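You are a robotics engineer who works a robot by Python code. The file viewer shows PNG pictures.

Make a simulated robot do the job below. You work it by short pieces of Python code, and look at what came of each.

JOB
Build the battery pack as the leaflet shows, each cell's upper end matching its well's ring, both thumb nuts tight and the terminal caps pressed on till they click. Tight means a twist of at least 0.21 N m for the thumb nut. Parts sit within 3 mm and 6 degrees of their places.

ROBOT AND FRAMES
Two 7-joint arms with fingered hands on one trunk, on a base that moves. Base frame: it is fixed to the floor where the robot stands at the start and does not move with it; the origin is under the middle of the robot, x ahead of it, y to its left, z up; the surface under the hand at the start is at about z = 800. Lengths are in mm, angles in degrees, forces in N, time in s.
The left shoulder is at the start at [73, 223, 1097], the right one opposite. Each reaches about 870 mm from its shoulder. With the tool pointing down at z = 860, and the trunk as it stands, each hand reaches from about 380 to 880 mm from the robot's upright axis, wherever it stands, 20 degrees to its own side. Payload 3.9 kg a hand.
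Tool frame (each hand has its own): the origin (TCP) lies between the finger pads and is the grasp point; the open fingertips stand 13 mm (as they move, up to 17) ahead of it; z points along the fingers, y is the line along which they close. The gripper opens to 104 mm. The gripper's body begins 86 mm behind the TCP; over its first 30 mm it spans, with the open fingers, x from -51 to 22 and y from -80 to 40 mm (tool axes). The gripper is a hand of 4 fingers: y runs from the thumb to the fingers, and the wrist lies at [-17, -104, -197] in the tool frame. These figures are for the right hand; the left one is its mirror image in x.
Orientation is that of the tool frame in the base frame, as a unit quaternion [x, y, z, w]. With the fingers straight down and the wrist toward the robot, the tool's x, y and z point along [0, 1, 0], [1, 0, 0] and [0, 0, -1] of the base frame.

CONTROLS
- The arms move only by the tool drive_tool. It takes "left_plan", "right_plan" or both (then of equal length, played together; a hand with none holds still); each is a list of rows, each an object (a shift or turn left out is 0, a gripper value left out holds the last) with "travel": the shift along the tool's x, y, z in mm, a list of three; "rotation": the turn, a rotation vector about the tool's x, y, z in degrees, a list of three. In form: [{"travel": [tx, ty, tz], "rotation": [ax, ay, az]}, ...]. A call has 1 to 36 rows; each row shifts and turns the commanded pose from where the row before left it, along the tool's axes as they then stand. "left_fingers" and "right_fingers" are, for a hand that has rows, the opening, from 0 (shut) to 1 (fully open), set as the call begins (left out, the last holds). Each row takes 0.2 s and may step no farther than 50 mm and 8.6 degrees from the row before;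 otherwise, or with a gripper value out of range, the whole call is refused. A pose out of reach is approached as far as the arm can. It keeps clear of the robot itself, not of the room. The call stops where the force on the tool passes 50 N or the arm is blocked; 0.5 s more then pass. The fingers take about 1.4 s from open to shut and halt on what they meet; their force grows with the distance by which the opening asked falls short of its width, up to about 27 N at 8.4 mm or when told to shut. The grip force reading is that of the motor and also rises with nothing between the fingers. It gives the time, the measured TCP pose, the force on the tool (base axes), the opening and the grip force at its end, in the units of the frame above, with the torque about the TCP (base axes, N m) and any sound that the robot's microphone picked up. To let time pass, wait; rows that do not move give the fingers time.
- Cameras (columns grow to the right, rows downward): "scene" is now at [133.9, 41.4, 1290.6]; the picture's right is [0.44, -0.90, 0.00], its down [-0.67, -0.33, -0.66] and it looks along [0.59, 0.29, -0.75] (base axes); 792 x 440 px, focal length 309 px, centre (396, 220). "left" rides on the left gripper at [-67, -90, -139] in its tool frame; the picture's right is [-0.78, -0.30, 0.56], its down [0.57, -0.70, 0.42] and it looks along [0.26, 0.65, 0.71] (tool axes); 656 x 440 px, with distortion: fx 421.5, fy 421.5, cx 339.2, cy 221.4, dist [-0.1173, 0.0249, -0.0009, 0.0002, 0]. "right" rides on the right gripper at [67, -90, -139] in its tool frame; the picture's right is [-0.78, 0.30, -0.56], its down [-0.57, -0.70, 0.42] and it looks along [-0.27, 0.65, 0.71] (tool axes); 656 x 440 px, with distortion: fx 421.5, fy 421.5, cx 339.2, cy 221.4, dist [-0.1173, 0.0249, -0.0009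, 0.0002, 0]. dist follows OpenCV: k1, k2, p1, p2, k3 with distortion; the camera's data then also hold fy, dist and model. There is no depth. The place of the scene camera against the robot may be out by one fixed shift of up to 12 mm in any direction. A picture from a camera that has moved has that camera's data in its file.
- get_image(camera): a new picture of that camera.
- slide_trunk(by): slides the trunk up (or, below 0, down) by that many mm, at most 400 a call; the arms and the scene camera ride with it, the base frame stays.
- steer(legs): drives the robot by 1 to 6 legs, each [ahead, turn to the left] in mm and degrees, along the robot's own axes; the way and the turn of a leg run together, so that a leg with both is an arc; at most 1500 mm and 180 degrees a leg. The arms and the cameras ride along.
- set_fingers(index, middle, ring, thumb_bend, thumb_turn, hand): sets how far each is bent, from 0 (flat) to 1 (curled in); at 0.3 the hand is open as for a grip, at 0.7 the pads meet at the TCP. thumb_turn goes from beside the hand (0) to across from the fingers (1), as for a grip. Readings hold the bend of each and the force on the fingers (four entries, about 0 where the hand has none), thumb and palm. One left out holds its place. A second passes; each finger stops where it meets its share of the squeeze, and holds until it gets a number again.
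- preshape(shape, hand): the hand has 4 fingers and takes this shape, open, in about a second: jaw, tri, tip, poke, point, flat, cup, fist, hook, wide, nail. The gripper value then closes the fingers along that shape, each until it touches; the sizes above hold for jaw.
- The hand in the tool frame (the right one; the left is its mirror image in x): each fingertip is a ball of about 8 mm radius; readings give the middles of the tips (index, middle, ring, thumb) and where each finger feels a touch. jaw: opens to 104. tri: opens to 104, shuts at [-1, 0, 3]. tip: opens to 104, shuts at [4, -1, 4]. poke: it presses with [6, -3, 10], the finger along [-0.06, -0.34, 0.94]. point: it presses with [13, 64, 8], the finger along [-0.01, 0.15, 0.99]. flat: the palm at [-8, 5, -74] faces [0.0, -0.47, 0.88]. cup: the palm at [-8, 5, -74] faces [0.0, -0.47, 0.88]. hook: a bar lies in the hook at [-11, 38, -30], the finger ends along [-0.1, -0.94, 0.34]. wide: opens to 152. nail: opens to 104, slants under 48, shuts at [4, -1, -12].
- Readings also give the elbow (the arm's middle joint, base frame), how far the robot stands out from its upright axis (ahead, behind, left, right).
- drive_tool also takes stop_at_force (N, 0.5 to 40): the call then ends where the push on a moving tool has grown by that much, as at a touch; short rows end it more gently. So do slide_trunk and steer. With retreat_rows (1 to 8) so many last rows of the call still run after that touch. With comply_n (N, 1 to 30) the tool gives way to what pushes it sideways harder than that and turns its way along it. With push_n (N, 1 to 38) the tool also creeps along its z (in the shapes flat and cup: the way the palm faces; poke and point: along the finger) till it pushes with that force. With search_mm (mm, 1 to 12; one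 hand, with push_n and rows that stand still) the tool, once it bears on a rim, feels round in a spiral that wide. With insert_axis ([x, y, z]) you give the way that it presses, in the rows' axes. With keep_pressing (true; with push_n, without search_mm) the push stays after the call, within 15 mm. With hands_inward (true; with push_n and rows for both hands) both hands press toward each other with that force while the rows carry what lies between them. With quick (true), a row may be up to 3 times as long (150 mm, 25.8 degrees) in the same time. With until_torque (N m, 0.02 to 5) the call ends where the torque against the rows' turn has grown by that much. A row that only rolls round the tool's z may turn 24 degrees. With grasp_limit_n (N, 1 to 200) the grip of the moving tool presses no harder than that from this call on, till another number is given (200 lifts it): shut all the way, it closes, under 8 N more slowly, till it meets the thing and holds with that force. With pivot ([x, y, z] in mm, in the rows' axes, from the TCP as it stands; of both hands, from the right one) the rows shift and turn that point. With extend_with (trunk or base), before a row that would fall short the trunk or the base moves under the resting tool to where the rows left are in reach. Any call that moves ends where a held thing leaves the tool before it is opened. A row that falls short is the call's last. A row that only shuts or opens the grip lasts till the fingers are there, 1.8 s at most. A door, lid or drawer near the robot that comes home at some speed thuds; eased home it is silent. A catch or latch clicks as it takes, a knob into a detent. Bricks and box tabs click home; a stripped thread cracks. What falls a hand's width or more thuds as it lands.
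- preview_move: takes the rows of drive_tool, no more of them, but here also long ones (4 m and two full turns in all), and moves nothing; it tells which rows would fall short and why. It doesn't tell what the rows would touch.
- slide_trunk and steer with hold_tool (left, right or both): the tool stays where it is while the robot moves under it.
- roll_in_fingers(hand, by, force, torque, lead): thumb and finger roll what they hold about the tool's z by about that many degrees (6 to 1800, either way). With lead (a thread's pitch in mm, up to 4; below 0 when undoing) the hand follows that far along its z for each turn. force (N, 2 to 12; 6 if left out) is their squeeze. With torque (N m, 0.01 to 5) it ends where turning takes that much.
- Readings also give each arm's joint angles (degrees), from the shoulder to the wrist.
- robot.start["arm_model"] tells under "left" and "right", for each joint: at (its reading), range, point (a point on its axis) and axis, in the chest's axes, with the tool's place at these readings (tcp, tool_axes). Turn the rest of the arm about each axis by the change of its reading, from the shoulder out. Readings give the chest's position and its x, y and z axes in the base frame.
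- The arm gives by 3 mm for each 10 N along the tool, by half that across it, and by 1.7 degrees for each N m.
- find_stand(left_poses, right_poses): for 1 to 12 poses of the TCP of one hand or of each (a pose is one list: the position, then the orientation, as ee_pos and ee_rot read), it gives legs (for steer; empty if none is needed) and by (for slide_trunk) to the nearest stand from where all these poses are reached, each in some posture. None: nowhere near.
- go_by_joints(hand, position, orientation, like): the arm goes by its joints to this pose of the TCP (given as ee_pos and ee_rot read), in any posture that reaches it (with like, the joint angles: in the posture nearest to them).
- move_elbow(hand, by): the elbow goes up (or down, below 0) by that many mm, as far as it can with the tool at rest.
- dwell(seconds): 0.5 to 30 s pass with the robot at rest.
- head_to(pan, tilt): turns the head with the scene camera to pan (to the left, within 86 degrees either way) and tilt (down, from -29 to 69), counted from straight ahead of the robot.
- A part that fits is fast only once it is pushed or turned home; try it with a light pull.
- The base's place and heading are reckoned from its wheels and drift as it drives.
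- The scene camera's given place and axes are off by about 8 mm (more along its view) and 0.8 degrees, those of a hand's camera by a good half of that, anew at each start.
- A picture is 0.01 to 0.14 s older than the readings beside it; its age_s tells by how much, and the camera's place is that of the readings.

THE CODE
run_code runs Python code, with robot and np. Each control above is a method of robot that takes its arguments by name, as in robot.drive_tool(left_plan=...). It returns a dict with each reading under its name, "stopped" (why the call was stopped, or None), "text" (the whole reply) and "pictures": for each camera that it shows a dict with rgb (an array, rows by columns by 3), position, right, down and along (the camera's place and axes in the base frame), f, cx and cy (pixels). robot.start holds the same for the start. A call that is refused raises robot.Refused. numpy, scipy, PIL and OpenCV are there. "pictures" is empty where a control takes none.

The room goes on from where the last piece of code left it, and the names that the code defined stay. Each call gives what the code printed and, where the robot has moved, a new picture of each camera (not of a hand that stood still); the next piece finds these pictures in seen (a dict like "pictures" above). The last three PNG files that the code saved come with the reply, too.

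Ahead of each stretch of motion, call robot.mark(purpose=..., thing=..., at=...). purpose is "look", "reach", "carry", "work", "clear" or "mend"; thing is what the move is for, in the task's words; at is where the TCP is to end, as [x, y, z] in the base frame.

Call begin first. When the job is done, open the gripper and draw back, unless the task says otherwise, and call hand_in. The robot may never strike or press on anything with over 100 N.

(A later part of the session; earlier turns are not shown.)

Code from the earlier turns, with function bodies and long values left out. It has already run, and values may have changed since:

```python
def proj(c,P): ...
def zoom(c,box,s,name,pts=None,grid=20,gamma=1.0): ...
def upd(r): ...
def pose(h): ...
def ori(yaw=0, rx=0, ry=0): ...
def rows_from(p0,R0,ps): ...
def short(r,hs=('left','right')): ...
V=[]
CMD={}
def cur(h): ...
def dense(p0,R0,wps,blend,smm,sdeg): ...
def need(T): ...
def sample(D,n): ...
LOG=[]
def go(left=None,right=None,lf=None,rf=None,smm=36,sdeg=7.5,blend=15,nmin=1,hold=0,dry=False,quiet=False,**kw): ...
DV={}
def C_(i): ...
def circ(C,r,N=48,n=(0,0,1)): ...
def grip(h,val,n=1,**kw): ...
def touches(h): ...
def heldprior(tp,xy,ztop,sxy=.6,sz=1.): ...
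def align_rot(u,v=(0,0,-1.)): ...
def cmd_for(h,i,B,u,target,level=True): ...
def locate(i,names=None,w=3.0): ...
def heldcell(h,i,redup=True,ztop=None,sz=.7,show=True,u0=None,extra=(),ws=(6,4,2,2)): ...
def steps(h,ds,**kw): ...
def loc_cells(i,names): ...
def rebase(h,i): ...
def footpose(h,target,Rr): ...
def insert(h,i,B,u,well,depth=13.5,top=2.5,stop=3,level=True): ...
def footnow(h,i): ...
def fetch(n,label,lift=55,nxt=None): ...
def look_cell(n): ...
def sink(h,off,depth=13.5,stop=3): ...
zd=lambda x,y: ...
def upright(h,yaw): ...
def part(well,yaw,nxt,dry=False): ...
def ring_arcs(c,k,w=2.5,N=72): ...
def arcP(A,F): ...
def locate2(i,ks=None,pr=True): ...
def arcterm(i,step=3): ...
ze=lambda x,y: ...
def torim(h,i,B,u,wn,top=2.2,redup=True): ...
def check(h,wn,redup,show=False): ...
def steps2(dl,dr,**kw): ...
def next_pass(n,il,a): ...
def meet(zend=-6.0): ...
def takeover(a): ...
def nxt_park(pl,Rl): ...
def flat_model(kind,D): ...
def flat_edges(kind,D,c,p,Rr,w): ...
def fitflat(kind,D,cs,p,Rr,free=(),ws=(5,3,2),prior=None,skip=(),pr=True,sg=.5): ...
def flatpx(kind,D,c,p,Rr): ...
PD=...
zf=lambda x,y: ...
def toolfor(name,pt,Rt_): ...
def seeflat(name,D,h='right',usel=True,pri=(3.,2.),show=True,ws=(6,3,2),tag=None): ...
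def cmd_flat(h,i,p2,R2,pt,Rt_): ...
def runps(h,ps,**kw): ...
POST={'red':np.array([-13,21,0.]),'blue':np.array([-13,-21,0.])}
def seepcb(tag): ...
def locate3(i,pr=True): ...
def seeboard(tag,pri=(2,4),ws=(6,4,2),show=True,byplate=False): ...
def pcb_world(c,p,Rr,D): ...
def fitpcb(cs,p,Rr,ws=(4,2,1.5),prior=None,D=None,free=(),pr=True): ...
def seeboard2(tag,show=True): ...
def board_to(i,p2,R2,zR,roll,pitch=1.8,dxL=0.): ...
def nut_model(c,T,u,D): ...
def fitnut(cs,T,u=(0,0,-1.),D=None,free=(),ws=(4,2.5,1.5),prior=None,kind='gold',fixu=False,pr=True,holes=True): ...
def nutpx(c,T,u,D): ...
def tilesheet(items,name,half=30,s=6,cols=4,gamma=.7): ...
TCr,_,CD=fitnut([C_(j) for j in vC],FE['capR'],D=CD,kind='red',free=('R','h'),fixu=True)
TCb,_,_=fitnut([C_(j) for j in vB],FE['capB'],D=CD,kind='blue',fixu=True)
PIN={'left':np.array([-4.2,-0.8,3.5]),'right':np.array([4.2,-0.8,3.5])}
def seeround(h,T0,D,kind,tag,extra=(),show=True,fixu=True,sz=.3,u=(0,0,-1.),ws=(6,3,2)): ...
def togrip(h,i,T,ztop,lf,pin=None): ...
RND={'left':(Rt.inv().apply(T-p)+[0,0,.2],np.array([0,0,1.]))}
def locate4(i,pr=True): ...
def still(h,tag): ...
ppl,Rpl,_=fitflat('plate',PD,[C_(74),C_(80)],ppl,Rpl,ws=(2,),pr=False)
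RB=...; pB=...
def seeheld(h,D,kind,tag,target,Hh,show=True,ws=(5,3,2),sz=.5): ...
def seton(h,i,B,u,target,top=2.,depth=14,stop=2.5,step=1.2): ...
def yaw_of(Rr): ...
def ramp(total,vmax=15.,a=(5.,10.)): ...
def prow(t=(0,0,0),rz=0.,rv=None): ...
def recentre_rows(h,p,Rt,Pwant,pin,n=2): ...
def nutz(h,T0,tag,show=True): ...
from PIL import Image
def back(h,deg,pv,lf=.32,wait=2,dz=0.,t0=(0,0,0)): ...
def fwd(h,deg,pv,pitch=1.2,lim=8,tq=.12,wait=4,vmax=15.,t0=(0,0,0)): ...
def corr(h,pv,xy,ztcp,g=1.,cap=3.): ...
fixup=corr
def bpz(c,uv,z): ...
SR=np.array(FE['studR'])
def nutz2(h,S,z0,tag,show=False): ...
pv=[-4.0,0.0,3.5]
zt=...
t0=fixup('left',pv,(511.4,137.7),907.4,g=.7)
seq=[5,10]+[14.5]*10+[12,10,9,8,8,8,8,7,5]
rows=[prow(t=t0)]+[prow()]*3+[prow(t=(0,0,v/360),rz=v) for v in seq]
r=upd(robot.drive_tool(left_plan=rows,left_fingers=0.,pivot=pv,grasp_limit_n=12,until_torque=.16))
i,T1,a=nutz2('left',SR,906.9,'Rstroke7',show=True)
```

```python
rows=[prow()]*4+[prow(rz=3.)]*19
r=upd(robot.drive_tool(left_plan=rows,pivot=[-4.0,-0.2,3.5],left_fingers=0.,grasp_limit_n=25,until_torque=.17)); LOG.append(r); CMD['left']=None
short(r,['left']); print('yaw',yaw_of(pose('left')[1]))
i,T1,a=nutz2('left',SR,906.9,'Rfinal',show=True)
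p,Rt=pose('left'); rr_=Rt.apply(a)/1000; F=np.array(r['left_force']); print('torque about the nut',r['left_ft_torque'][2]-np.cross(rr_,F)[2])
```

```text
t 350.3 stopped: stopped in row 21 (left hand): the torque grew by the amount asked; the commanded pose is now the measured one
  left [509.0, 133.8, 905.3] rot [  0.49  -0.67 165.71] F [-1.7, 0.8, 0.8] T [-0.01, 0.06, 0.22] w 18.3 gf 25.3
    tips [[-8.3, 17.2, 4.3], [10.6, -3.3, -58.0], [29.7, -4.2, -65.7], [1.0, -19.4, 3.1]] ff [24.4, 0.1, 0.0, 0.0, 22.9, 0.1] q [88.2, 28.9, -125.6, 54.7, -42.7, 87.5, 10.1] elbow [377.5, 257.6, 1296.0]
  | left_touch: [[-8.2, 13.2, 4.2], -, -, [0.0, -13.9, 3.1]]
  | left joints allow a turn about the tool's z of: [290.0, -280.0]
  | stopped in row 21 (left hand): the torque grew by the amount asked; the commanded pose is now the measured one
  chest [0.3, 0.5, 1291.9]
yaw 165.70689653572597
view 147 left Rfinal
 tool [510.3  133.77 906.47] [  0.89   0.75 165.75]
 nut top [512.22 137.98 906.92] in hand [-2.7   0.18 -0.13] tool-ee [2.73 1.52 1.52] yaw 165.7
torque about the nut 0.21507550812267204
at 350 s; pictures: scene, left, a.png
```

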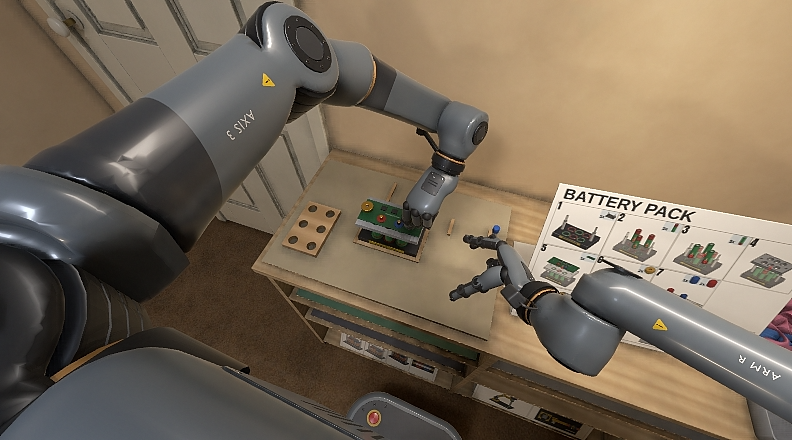

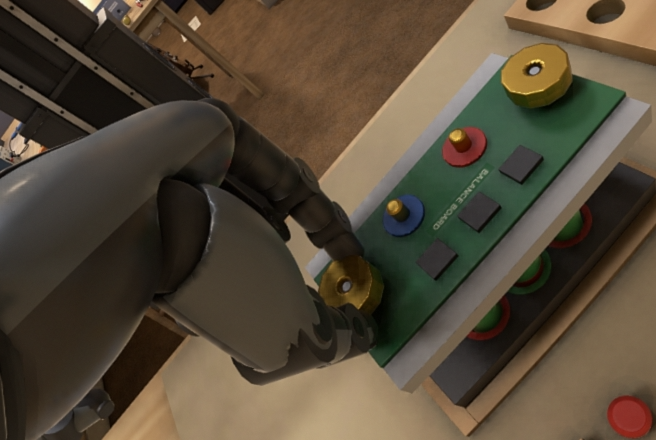

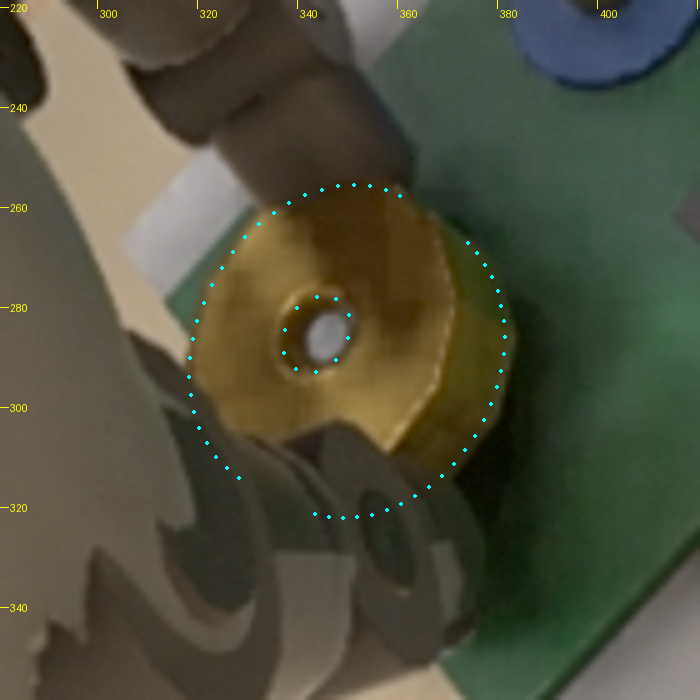

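```python
rows=[prow(rz=2.)]*16
r=upd(robot.drive_tool(left_plan=rows,pivot=[-3.6,-0.1,3.5],until_torque=.10)); LOG.append(r); CMD['left']=None
short(r,['left']); print('yaw',yaw_of(pose('left')[1]))
i,T1,a=nutz2('left',SR,906.9,'Rfinal2',show=True)
p,Rt=pose('left'); rr_=Rt.apply(a)/1000; F=np.array(r['left_force']); print('torque about the nut',r['left_ft_torque'][2]-np.cross(rr_,F)[2])
```

```text
t 353.3 stopped: stopped in row 7 (left hand): the torque grew by the amount asked; the commanded pose is now the measured one
  left [510.1, 134.2, 906.5] rot [  0.78  -0.91 154.99] F [-0.6, -0.3, 0.4] T [-0.01, 0.02, 0.32] w 18.3 gf 24.8
    tips [[-8.3, 17.2, 4.3], [10.6, -3.3, -58.0], [29.7, -4.2, -65.7], [-0.2, -19.2, 3.2]] ff [24.9, 0.0, 0.0, 0.0, 24.5, 0.0] q [89.7, 27.3, -126.2, 55.9, -47.2, 88.2, 3.5] elbow [379.0, 248.9, 1299.1]
  | left_touch: [[-7.7, 13.3, 4.2], -, -, [-1.3, -14.7, 2.9]]
  | left joints allow a turn about the tool's z of: [280.0, -300.0]
  | stopped in row 7 (left hand): the torque grew by the amount asked; the commanded pose is now the measured one
  chest [0.5, 0.3, 1291.9]
yaw 154.98895860658922
view 148 left Rfinal2
 tool [510.12 134.46 907.09] [  1.3    0.86 154.87]
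 nut top [512.18 138.21 907.04] in hand [-3.16  0.16 -0.17] tool-ee [0.88 1.08 0.41] yaw 154.9
torque about the nut 0.3185996603510123
at 353 s; pictures: scene, left, a.png
```

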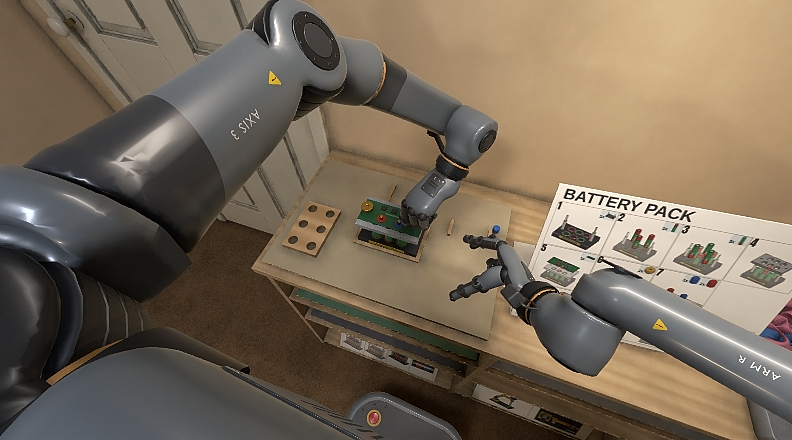

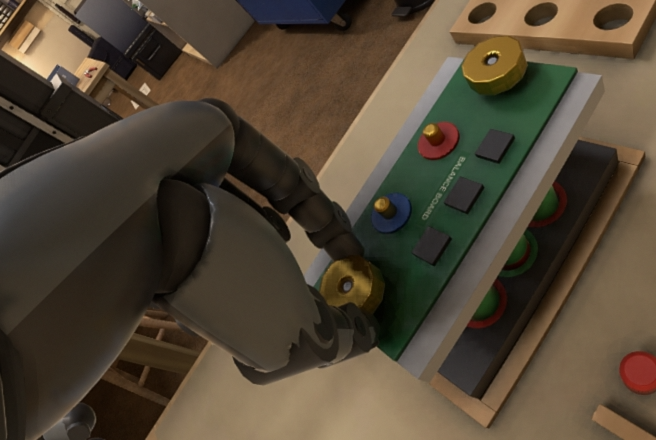

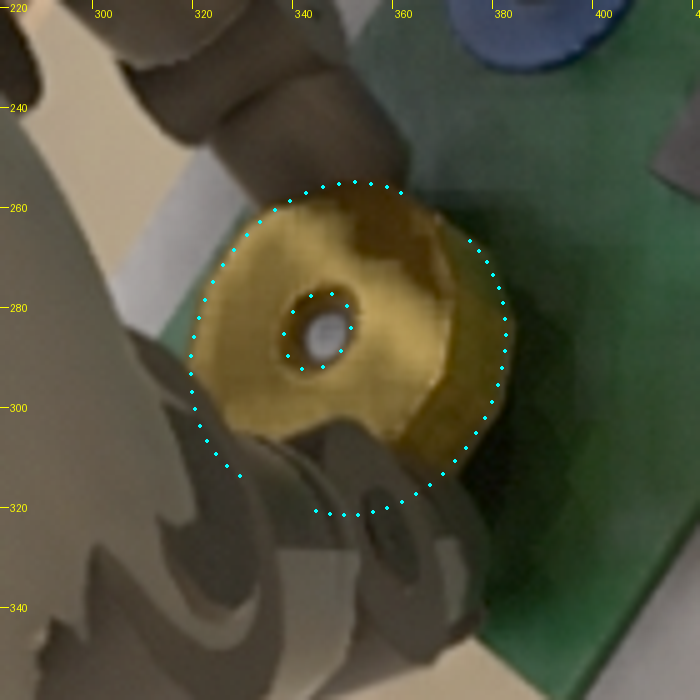

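```python
print(POST,pB,RB.as_euler('xyz',degrees=True))
TP={k:pB+RB.apply([*np.array(POST[k])[:2],11.8]) for k in POST} if isinstance(POST,dict) else None
print(TP)
ims=[]
for j in (146,148,135):
    c=C_(j); pts=[]
    for k in TP:
        pts+=[proj(c,circ(TP[k],4.,14)),proj(c,circ(TP[k]-[0,0,10.],10.75,24))]
    pts=np.vstack(pts); lo=pts.min(0)-12; hi=pts.max(0)+12
    zoom(c,(*lo,*hi),6,'%s.png'%'abc'[len(ims)],pts=pts,gamma=.8); ims.append(j)
```

```text
{'red': array([-13.,  21.,   0.]), 'blue': array([-13., -21.,   0.])} [509.95 198.11 891.2 ] [-0.03 -0.01  3.02]
{'red': array([495.86, 218.4 , 902.99]), 'blue': array([498.07, 176.46, 903.01])}
at 353 s; pictures: a.png, b.png, c.png
```

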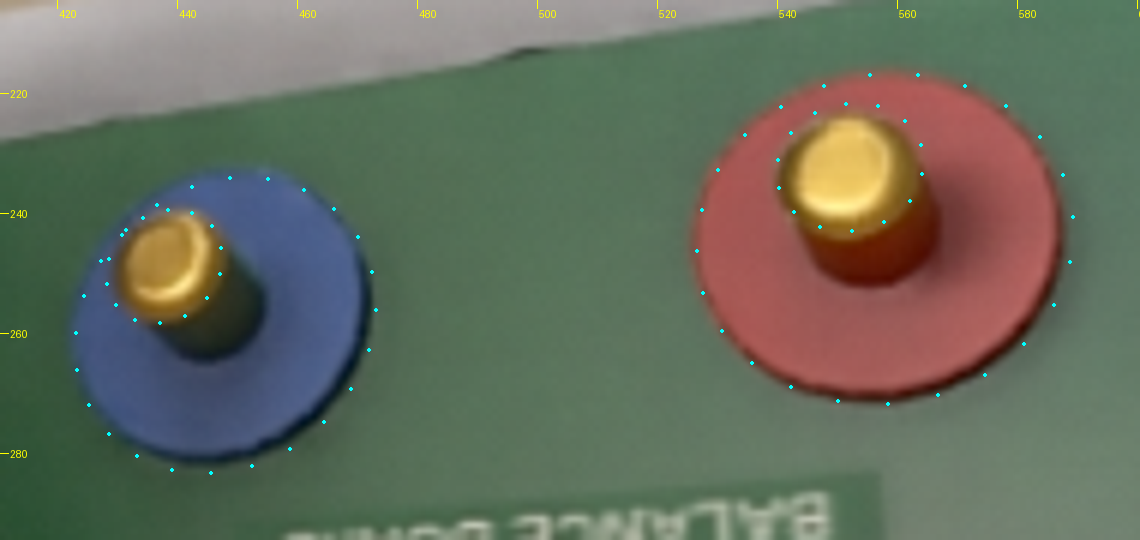

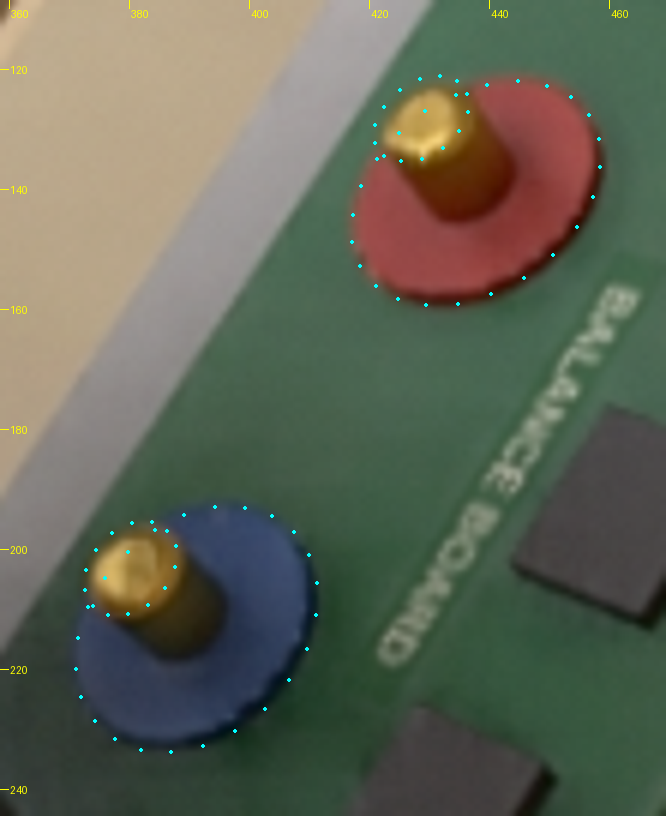

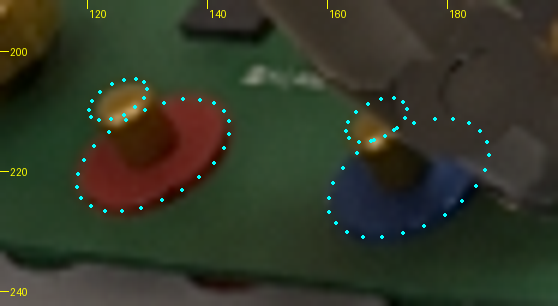

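```python
print(TCr,TCb)
CMD['left']=None; p0,R0=pose('left')
Rg=ori(10); hov=np.array([TCr[0],TCr[1],TCr[2]+17])-Rg.apply([PIN['left'][0],PIN['left'][1],0])
W=[(p0+[0,0,24],ori(155)),(np.array([530,150,940.]),ori(-135)),(np.array([570,170,938.]),ori(-55)),(np.array([hov[0],hov[1],895.]),ori(0)),(hov,Rg)]
PS=go(left=W,dry=True,sdeg=13)
rows=rows_from(p0,R0,PS['left']); print(np.round([r_['rotation'] for r_ in rows],2)); print(np.round([q[0] for q in PS['left']]))
```

```text
[607.19 180.03 826.74] [620.58 -36.58 827.28]
20 rows; every row is in reach
left fingertips at the last pose, as now bent (base frame): [[625.0, 178.0, 841.0], [602.0, 194.0, 903.0], [598.0, 212.0, 910.0], [588.0, 180.0, 842.0]]
[[  0.53  -0.45  -0.12]
 [  0.4   -0.3   -8.4 ]
 [  0.    -0.   -12.58]
 [  0.     0.   -12.58]
 [  0.     0.   -12.58]
 [  0.     0.   -12.58]
 [  0.     0.   -12.58]
 [  0.     0.   -12.58]
 [  0.     0.   -12.58]
 [  0.     0.   -12.58]
 [  0.     0.   -12.58]
 [  0.     0.   -12.58]
 [  0.     0.   -12.58]
 [  0.     0.   -12.58]
 [  0.     0.   -12.58]
 [  0.     0.   -12.58]
 [  0.     0.   -12.58]
 [  0.     0.   -11.05]
 [  0.     0.    -4.54]
 [ -0.     0.    -2.26]]
[[510. 134. 920.]
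 [513. 136. 932.]
 [516. 139. 933.]
 [520. 142. 935.]
 [523. 145. 937.]
 [527. 147. 938.]
 [531. 150. 940.]
 [537. 153. 940.]
 [543. 157. 939.]
 [550. 160. 939.]
 [556. 163. 939.]
 [562. 166. 938.]
 [568. 169. 938.]
 [576. 172. 931.]
 [585. 176. 921.]
 [593. 179. 911.]
 [602. 182. 901.]
 [607. 184. 879.]
 [607. 184. 855.]
 [607. 184. 844.]]
at 353 s; pictures: scene
```

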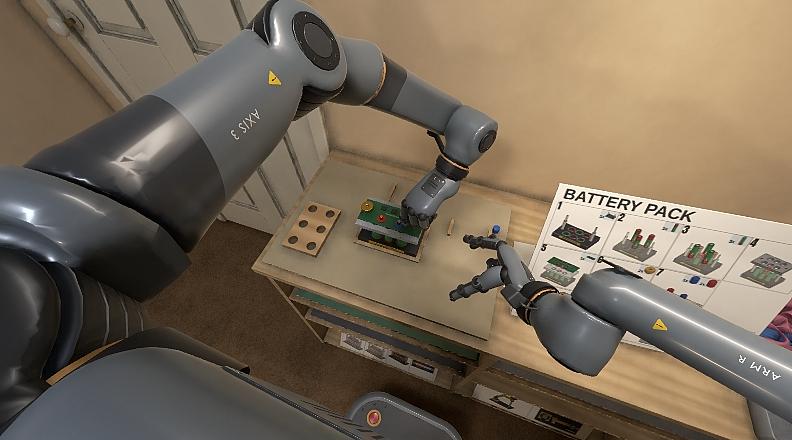

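```python
def toolgrid(jo,jh,name,x0=2.,box=None,s=2.2):
    c=C_(jo); p,Rt=V[jh]['tp']; p=p+DV.get(jh,np.zeros(6))[:3]
    from PIL import ImageDraw
    im=Image.fromarray((255*(c['rgb']/255.)**.7).astype(np.uint8)); W_,H_=im.size; im=im.resize((int(W_*s),int(H_*s)),Image.BICUBIC); d=ImageDraw.Draw(im)
    for y in range(-80,61,20):
        P=p+Rt.apply([[x0,y,z] for z in np.arange(-120,11,10)]); d.line([tuple((q+.5)*s) for q in proj(c,P)],fill=(0,255,255)); d.text(tuple((proj(c,P[-1])[0]+.5)*s),str(y),fill=(255,255,0))
    for z in range(-120,1,20):
        P=p+Rt.apply([[x0,y,z] for y in np.arange(-80,61,10)]); d.line([tuple((q+.5)*s) for q in proj(c,P)],fill=(0,255,255)); d.text(tuple((proj(c,P[-1])[0]+.5)*s),str(z),fill=(255,0,255))
    im.crop(box or (0,0,900,700)).save(name)
toolgrid(131,132,'a.png'); toolgrid(137,138,'b.png')
print(ppl,PD)
```

```text
[508.48 197.72 888.76] {'hx': np.float64(41.98405054207475), 'hy': np.float64(73.99487551746523), 'rs': np.float64(3.617752138793253), 'rh': np.float64(11.573429730697587)}
at 353 s; pictures: a.png, b.png
```

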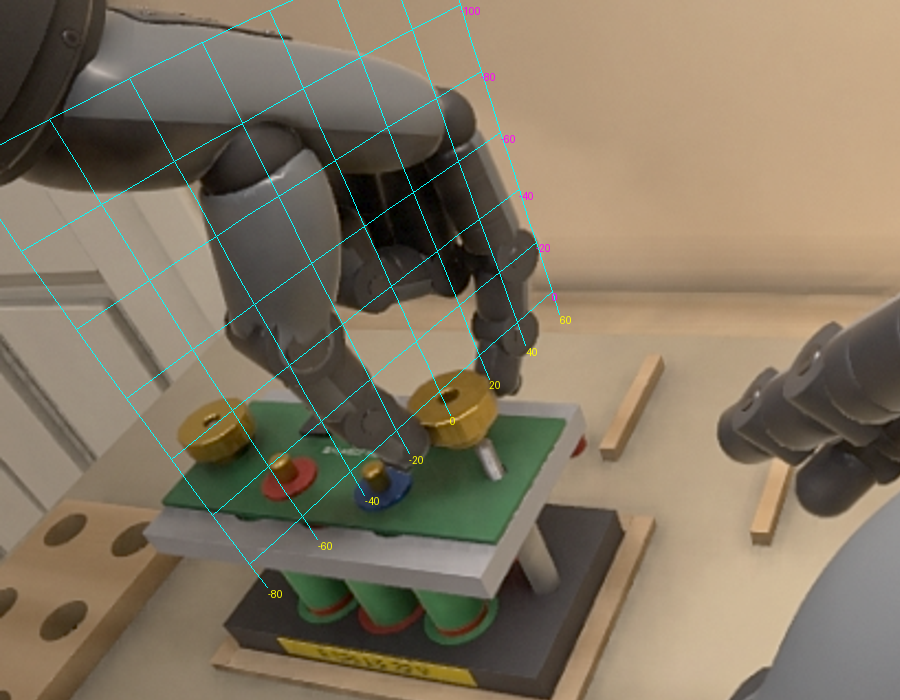

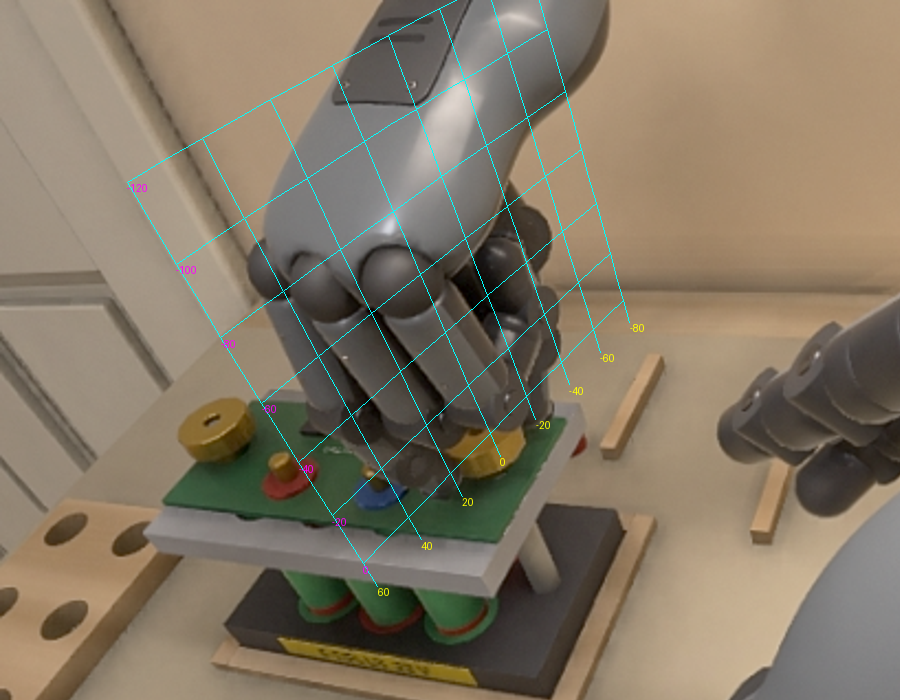

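```python
robot.mark(purpose='clear',thing='right thumb nut',at=[float(v) for v in p0+[0,0,24]])
r=grip('left',.37,n=3); CMD['left']=None; p0,R0=pose('left')
Rg=ori(35); hov=np.array([TCr[0],TCr[1],TCr[2]+17])-Rg.apply([PIN['left'][0],PIN['left'][1],0])
robot.mark(purpose='reach',thing='red terminal cap',at=[float(v) for v in hov])
W=[(p0+[0,0,14],ori(155)),(p0+[0,0,28],ori(162)),(np.array([530,150,942.]),ori(-130)),(np.array([580,172,945.]),ori(-45)),(np.array([hov[0]+6,hov[1],915.]),ori(22)),(np.array([hov[0]+2,hov[1],870.]),Rg),(hov,Rg)]
r=go(left=W,sdeg=14,blend=12,hold=1)
i,T,u=seeround('left',np.array(TCr),CD,'red','overRed')
```

```text
t 355.0 stopped: None
  left [510.2, 134.2, 906.5] rot [  0.79  -0.9  154.26] F [-0.4, 0.0, 0.5] T [-0.01, -0.06, 0.04] w 36.8 gf 0.1
    tips [[-8.8, 25.5, 5.7], [11.1, -3.6, -46.2], [29.7, -6.5, -53.4], [0.3, -28.2, 3.2]] ff [0.0, 0.0, 0.1, 0.0, 0.0, 0.0] q [89.8, 27.2, -126.2, 56.0, -47.5, 88.1, 3.2] elbow [379.7, 247.2, 1301.1]
  | left joints allow a turn about the tool's z of: [280.0, -300.0]
  chest [0.4, 0.2, 1291.9]
Traceback (most recent call last):
  File "code131", line 6, in <module>
    r=go(left=W,sdeg=14,blend=12,hold=1)
  File "code10", line 44, in go
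    r=upd(robot.drive_tool(**a,**kw)); LOG.append(r)
          ~~~~~~~~~~~~~~~~^^^^^^^^^^
Refused: row 2 steps farther than a row can; nothing moved
at 355 s; pictures: scene, left
```

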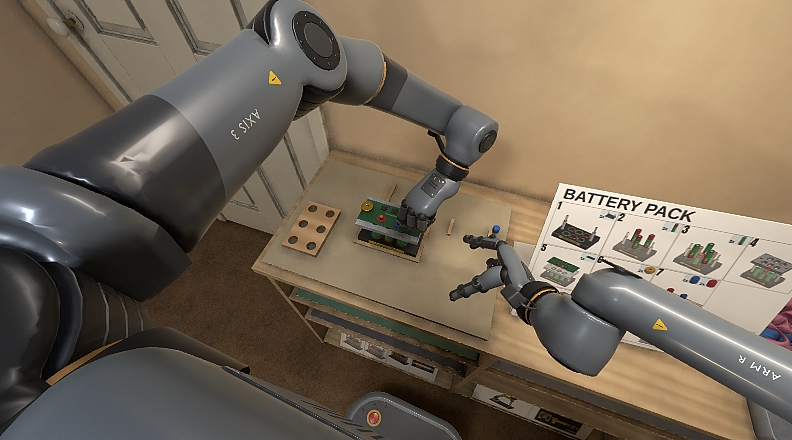

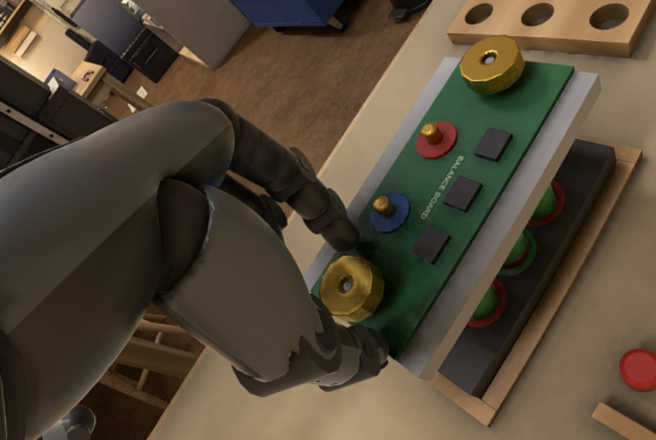

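```python
first=(p0+[0,0,14],ori(155))
D_=dense(*first,W[1:],12,36,14); n=need(D_[2][-1]); ps=[first]+sample(D_,n); ps+=[ps[-1]]
rows=rows_from(p0,R0,ps)
for r_ in rows[1:]: r_['rotation'][0]=r_['rotation'][1]=0.
print(len(rows),np.round([r_['rotation'][2] for r_ in rows],1))
try:
    r=upd(robot.drive_tool(left_plan=rows)); LOG.append(r); CMD['left']=ps[-1]; short(r,['left']); print('off',pose('left')[0]-hov)
except robot.Refused as e:
    print('refused',e); r=go(left=W,sdeg=8.3,blend=12,hold=1)
i,T,u=seeround('left',np.array(TCr),CD,'red','overRed')
```

```text
22 [ -0.7  -5.6 -11.2 -14.  -14.  -14.  -14.  -14.  -14.  -14.  -14.  -14.  -14.  -14.  -14.  -14.  -14.  -14.  -11.1  -2.8  -0.    0. ]
refused row 3 steps farther than a row can; nothing moved
left 32 rows; off target [-3.64  1.07  2.26] [-0.05 -0.1  -0.03]
t 361.8 stopped: None
  left [601.8, 185.0, 846.0] rot [-0.1  -0.05 34.97] F [0.9, -0.2, -0.2] T [0.01, 0.03, 0.03] w 36.8 gf 0.1
    tips [[-8.8, 25.5, 5.7], [11.1, -3.6, -46.2], [29.7, -6.5, -53.4], [0.3, -28.2, 3.2]] ff [0.0, 0.1, 0.1, 0.1, 0.1, 0.0] q [80.4, 45.9, -120.6, 96.4, 39.8, -59.0, 133.6] elbow [351.2, 345.6, 1279.6]
  | left joints allow a turn about the tool's z of: [150.0, -100.0]
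  chest [-0.1, -0.5, 1283.0]
view 149 left overRed
 tool [603.16 184.69 845.3 ] [-0.15  0.09 35.05]
red [607.09 179.7  826.99] tilt [-0. -0.] {}
    {'low': (25, -0.1), 'top': (26, -0.12)} hole None
 top in hand [-6.3   0.39 18.33]
at 362 s; pictures: scene, left, a.png
```

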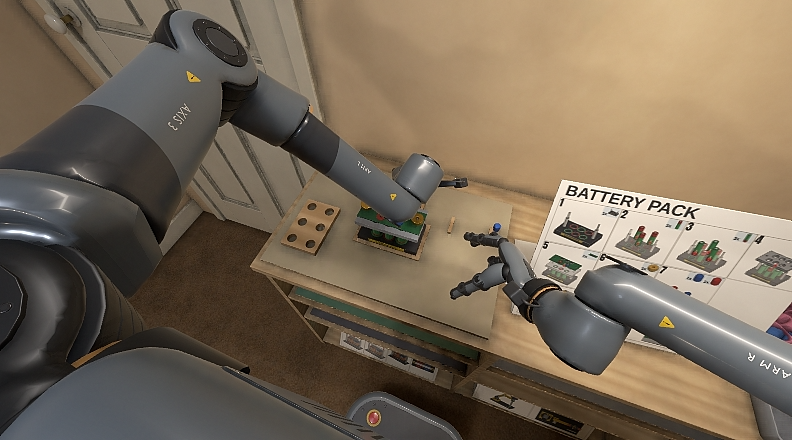

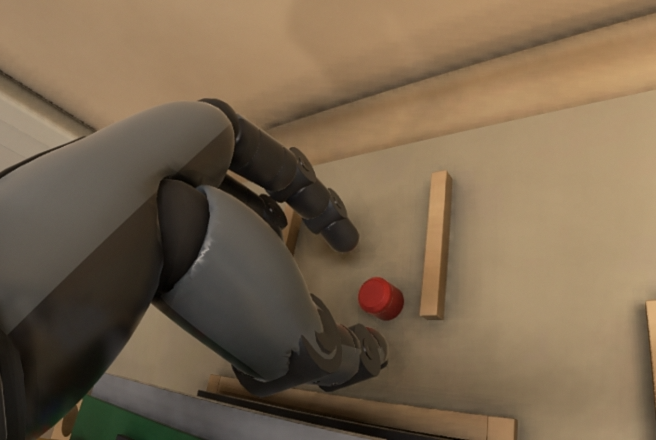

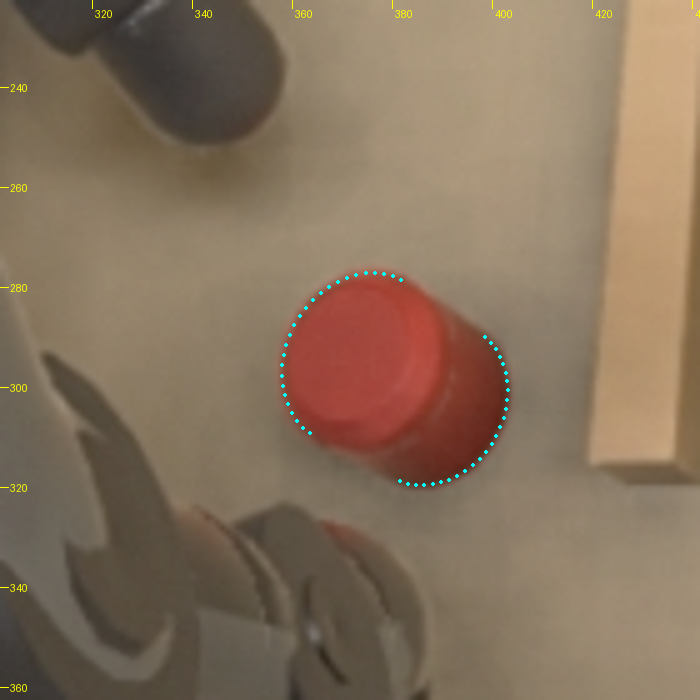

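```python
p,Rt=V[i]['tp']; a=Rt.inv().apply(T-p); want=np.array([-4.2,-0.6,-0.6]); pc,Rc=cur('left'); d=Rt.apply(a-want); print(d)
r=go(left=[(pc+np.r_[d[:2],-7],Rc),(pc+d,Rc)],lf=.27,smm=6,blend=4,hold=1,stop_at_force=4)
i,T,u=seeround('left',T,CD,'red','atRed')
```

```text
[  2.01  -1.21 -18.93]
left 6 rows; off target [-0.45  1.18  1.18] [-0.05 -0.1  -0.03]
t 363.3 stopped: None
  left [607.0, 183.9, 826.0] rot [-0.1  -0.05 34.97] F [-0.1, -0.7, 0.2] T [0.0, 0.0, -0.02] w 27.4 gf 0.0
    tips [[-9.2, 20.9, 4.0], [11.1, -3.6, -46.2], [29.7, -6.5, -53.4], [-0.3, -22.0, 2.8]] ff [0.1, 0.0, 0.1, 0.1, 0.0, 0.0] q [78.1, 43.4, -120.4, 92.2, 39.2, -57.8, 133.6] elbow [353.0, 334.6, 1261.0]
  | left joints allow a turn about the tool's z of: [140.0, -90.0]
  chest [0.1, -0.4, 1283.0]
view 150 left atRed
 tool [607.38 183.37 826.49] [-0.05 -0.04 35.09]
red [606.2  180.02 826.97] tilt [-0.  0.] {}
    {'low': (18, 0.04), 'top': (26, -0.03)} hole None
 top in hand [-2.06 -2.9  -0.47]
at 363 s; pictures: scene, left, a.png
```

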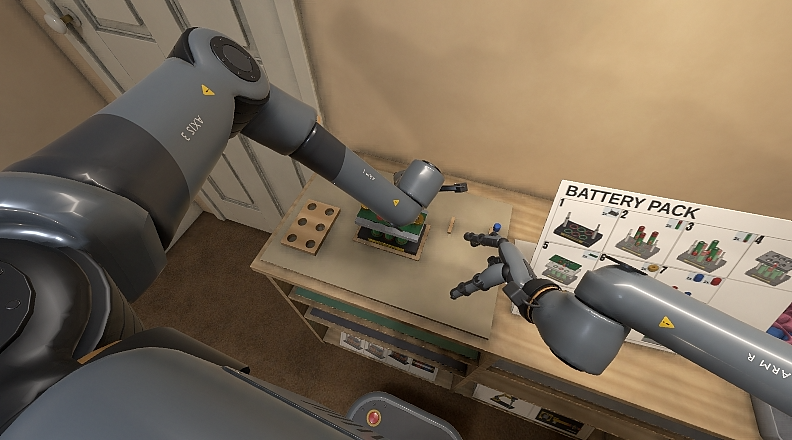

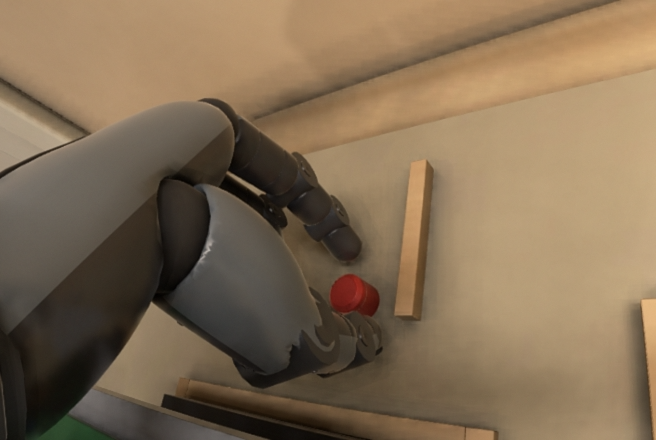

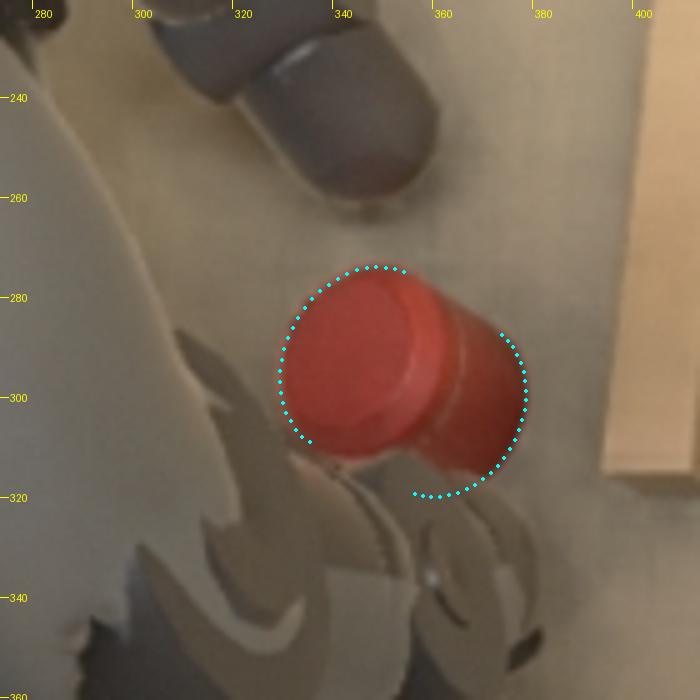

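```python
p,Rt=V[i]['tp']; a=Rt.inv().apply(T-p); pc,Rc=cur('left'); d=Rt.apply(a-want)*.85; print(d)
r=go(left=[(pc+d,Rc)],smm=6,hold=1,quiet=True)
i,T,u=seeround('left',T,CD,'red','atRed2')
```

```text
[-2.64  0.37 -0.11]
left 2 rows; off target [ 0.4  -0.89 -0.6 ] [-0.11 -0.2  -0.03]
view 151 left atRed2
 tool [604.54 182.9  825.14] [-0.13  0.07 35.08]
red [606.68 179.74 827.24] tilt [-0. -0.] {}
    {'low': (22, -0.06), 'top': (26, -0.15)} hole None
 top in hand [-3.82 -0.07 -2.1 ]
at 364 s; pictures: scene, left, a.png
```

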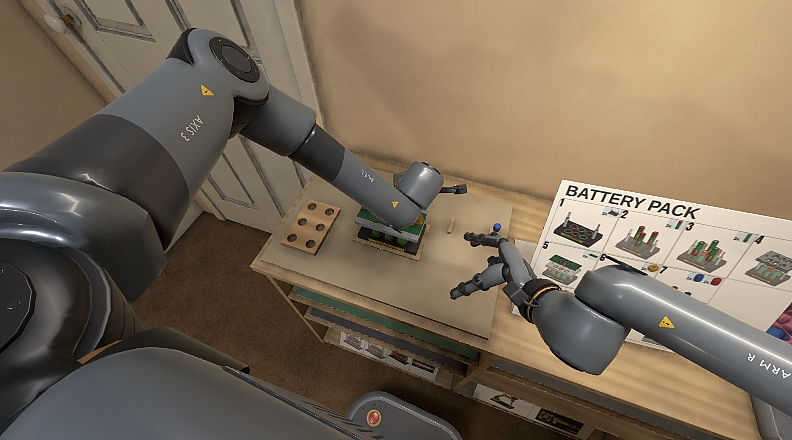

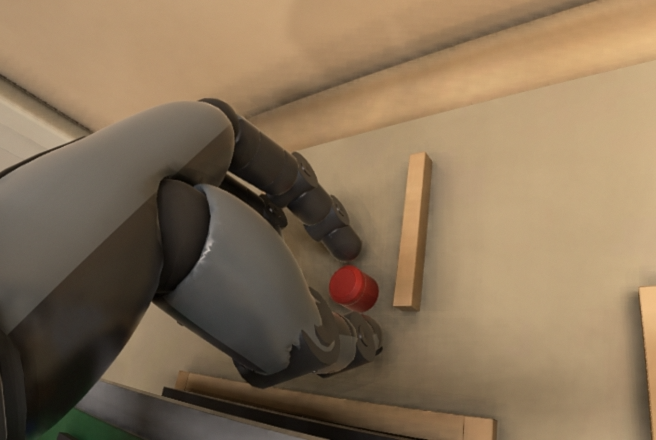

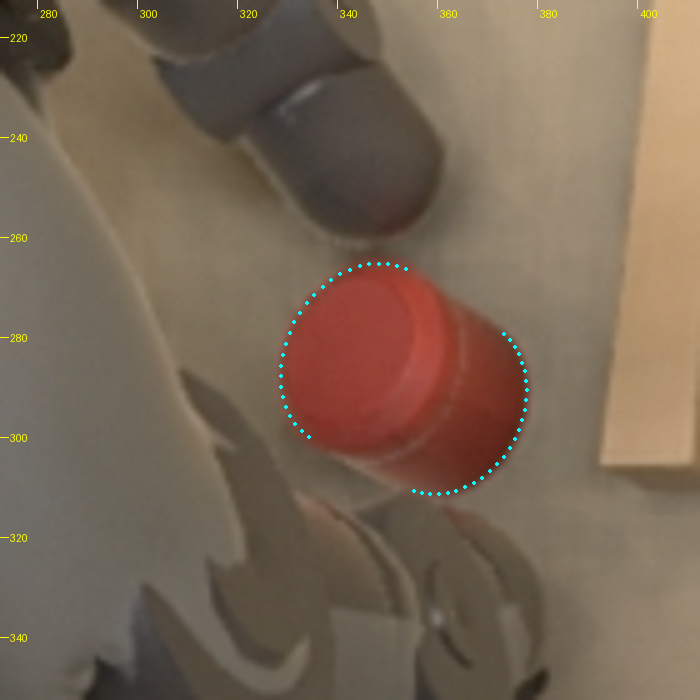

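```python
r=steps('left',[(0,0,1.3)]+[(0,0,0)]*7,left_fingers=0.,grasp_limit_n=14)
i,T,u=seeround('left',T-[0,0,.25],CD,'red','gripRed',fixu=False)
p,Rt=V[i]['tp']; RND['left']=(Rt.inv().apply(T-p),Rt.inv().apply(u)); print(RND['left'])
```

```text
off target [-0.6   0.31  0.1 ]
t 366.1 stopped: None
  left [604.2, 183.4, 826.1] rot [-0.2  -0.11 34.97] F [0.2, 1.1, -0.1] T [0.04, -0.02, 0.02] w 10.3 gf 14.1
    tips [[-8.5, 10.9, 4.0], [10.9, -2.7, -56.3], [30.1, -6.7, -62.8], [2.3, -14.2, 2.1]] ff [13.6, 0.1, 0.0, 0.0, 13.7, 0.0] q [78.0, 43.7, -120.4, 92.9, 38.7, -58.2, 133.9] elbow [351.3, 340.1, 1259.5]
  | left_touch: [[-5.0, 7.1, 3.0], -, -, [0.4, -9.9, 2.2]]
  | left joints allow a turn about the tool's z of: [140.0, -90.0]
  chest [0.0, -0.4, 1283.0]
view 152 left gripRed
 tool [604.4  183.3  826.57] [-0.14  0.07 35.1 ]
red [606.55 182.48 827.31] tilt [-5.73 -3.55] {}
    {'low': (16, -0.18), 'top': (26, -0.18)} hole None
 top in hand [-1.91  1.29 -0.74]
(array([-1.91,  1.29, -0.74]), array([ 0.01, -0.12,  0.99]))
at 366 s; pictures: scene, left, a.png
```

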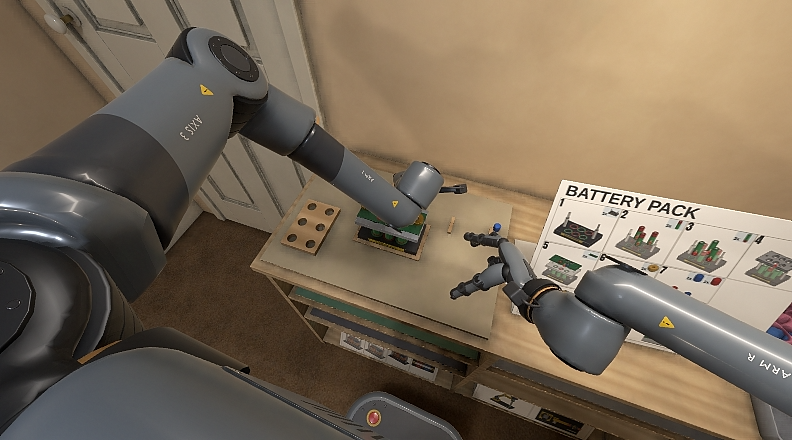

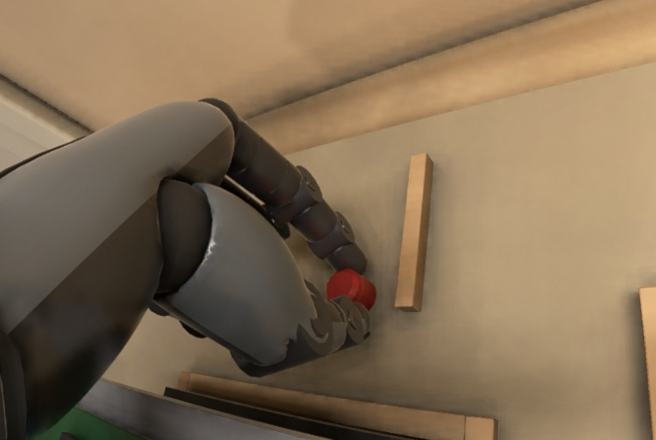

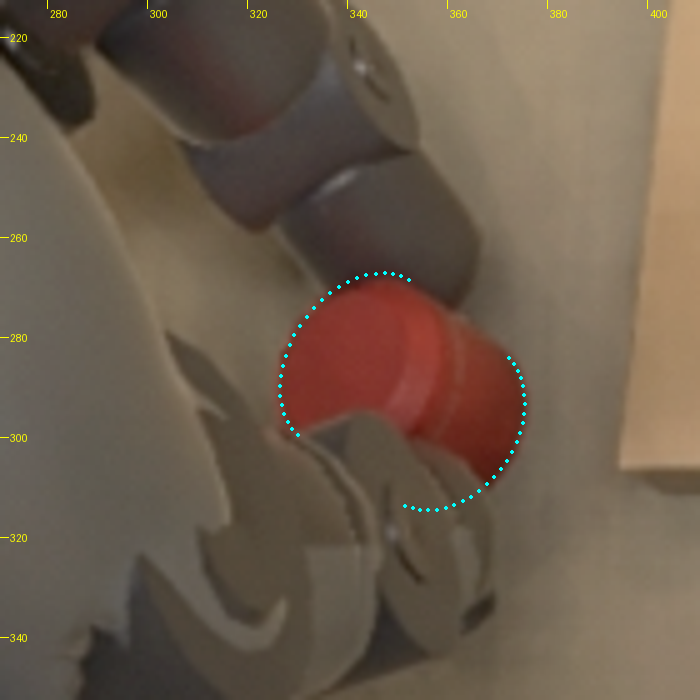

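```python
CH=15.0
Rp=ori(-5); a=np.array([-2.2,-.3,-.7]); RND['left']=(a,np.array([0,-.05,1.])/np.hypot(1,.05))
pt=TP['red']+[0,0,5+CH]-Rp.apply(a)
robot.mark(purpose='carry',thing='red terminal cap',at=[float(v) for v in pt-[0,0,15]])
p0,R0=cur('left')
r=go(left=[(p0+[3,0,50],R0),(np.array([598,190,925.]),ori(28)),(np.array([pt[0]+25,pt[1]-4,938.]),ori(0)),(pt,Rp)],smm=30,blend=20,hold=1)
i,B,u,T=seeheld('left',CD,'red','overTermR',TP['red'],CH,sz=.8)
```

```text
left 10 rows; off target [-1.85  0.43 -0.29] [ 0.4  -0.1  -0.11]
t 368.7 stopped: None
  left [494.5, 221.0, 922.0] rot [ 0.41 -0.06 -5.11] F [1.3, -0.7, 0.0] T [0.0, 0.02, 0.0] w 10.7 gf 14.1
    tips [[-8.5, 10.9, 4.0], [11.0, -1.9, -56.7], [29.8, -4.4, -64.5], [0.0, -13.4, 1.7]] ff [14.0, 0.0, 0.0, 0.0, 13.7, 0.0] q [82.3, 82.4, -124.3, 127.8, 10.8, -40.3, 104.8] elbow [231.8, 467.8, 1333.6]
  | left_touch: [[-6.1, 7.4, 3.1], -, -, [-0.7, -8.8, 1.6]]
  | left joints allow a turn about the tool's z of: [360.0, -100.0]
  chest [1.2, 0.7, 1276.0]
view 153 right overTermR
 by stack 53 73 [ 0.56 -0.71 -0.38 -0.1  -0.01  0.05]
view 154 left overTermR
 tool [494.99 220.76 922.22] [ 0.32 -0.14 -5.  ]
 by stack 48 61 [ 0.    0.22  0.21 -0.08  0.    0.17]
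red [495.31 218.36 923.58] tilt [-0.42  5.74] {}
    {'low': (1, -1.31), 'top': (26, -0.21)} hole None
    {'low': (26, -0.72), 'top': (26, -0.17)} hole None
 in hand [-2.58  0.56 -1.17] [ 5.36 -1.04] | foot - target [-0.66  1.47  5.67] top z 923.5806402430021
at 369 s; pictures: scene, left, a.png, b.png
```

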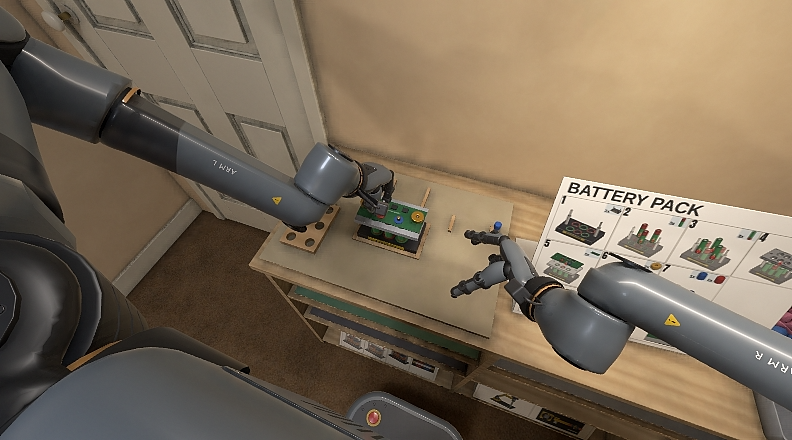

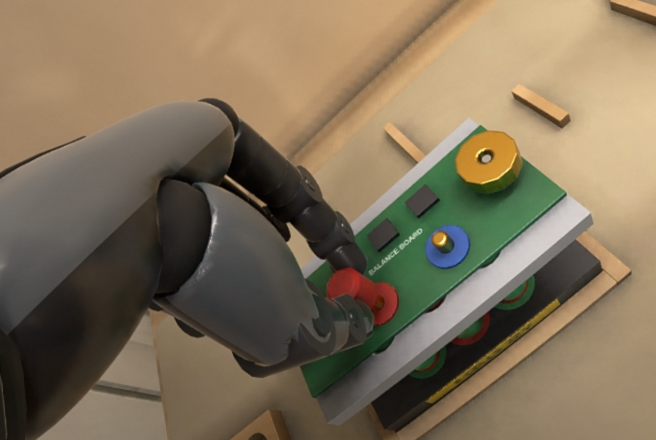

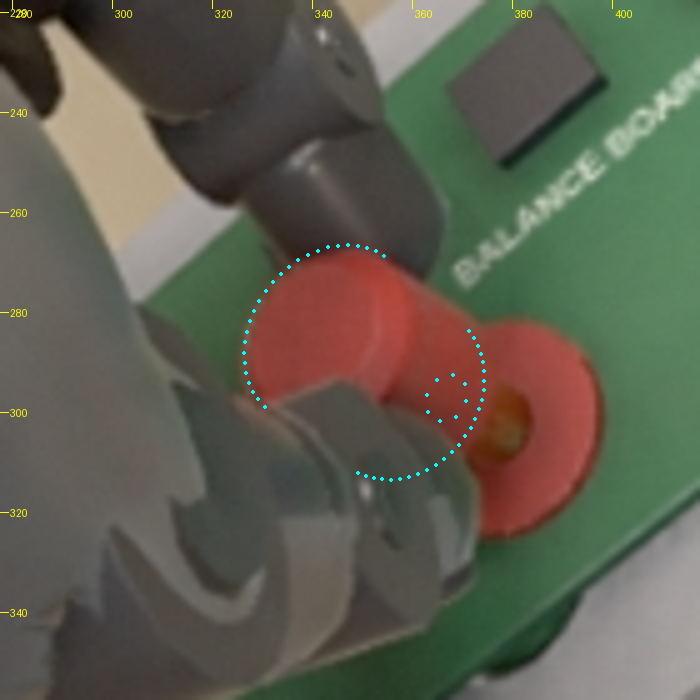

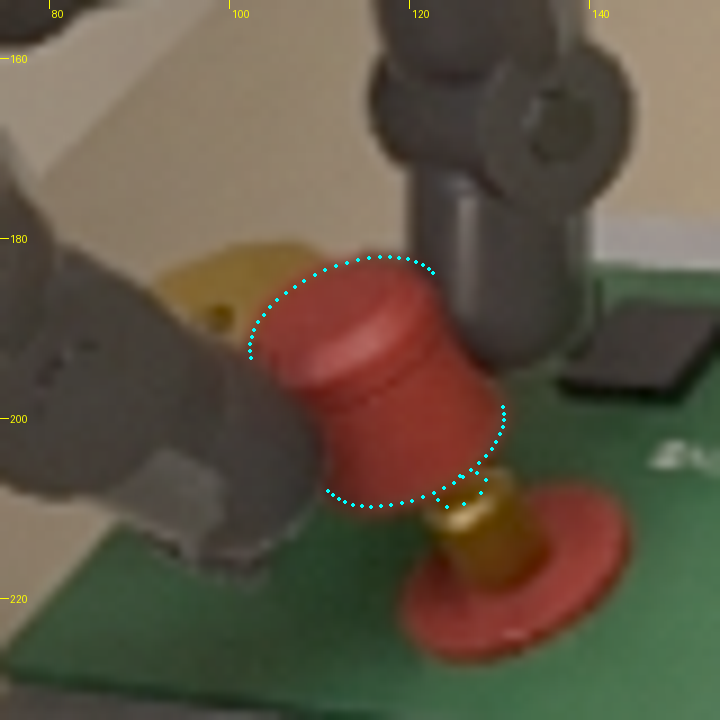

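```python
def virt(i,j):
    c=dict(C_(i)); c['rgb']=V[j]['pic']['rgb']; return c
def seecap(h,kind,i,io,jg,target,T0,u0,sz=1.,su=.2):
    cs=[virt(i,jg),C_(io)]
    T,u,_=fitnut(cs,T0,u0,D=CD,kind=kind,ws=(4,2.5,1.5,1.5),prior=lambda T,u:np.r_[(T-T0)/[2,2,sz],(u-u0)[:2]/su])
    p,Rt=V[i]['tp']; p=p+DV[i][:3]; RND[h]=(Rt.inv().apply(T-p),Rt.inv().apply(u)); B=T+u*CH
    print(' in hand',RND[h][0],np.degrees(RND[h][1][:2]),'| foot - target',B-target,'top z',T[2])
    for c,nm,hf,s in((cs[0],'a.png',45,8),(cs[1],'b.png',30,12)):
        uv=proj(c,T+u*7)[0]; zoom(c,(*(uv-hf),*(uv+hf)),s,nm,pts=nutpx(c,T,u,CD)[::2],gamma=.7)
    return B,u,T
B,u,T=seecap('left','red',154,153,152,TP['red'],T,np.array([0,0,-1.]))
c=C_(154); uv=proj(c,T+u*7)[0]; zoom(c,(*(uv-45),*(uv+45)),8,'c.png',pts=nutpx(c,T,u,CD)[::2],gamma=.7)
```

```text
red [494.87 218.4  923.6 ] tilt [-0.82  3.96] {}
    {'low': (16, -0.15), 'top': (25, -0.12)} hole None
    {'low': (26, -0.39), 'top': (26, -0.36)} hole None
 in hand [-2.58  0.11 -1.19] [ 3.55 -1.29] | foot - target [-1.2   1.04  5.65] top z 923.6012341690148
at 369 s; pictures: a.png, b.png, c.png
```

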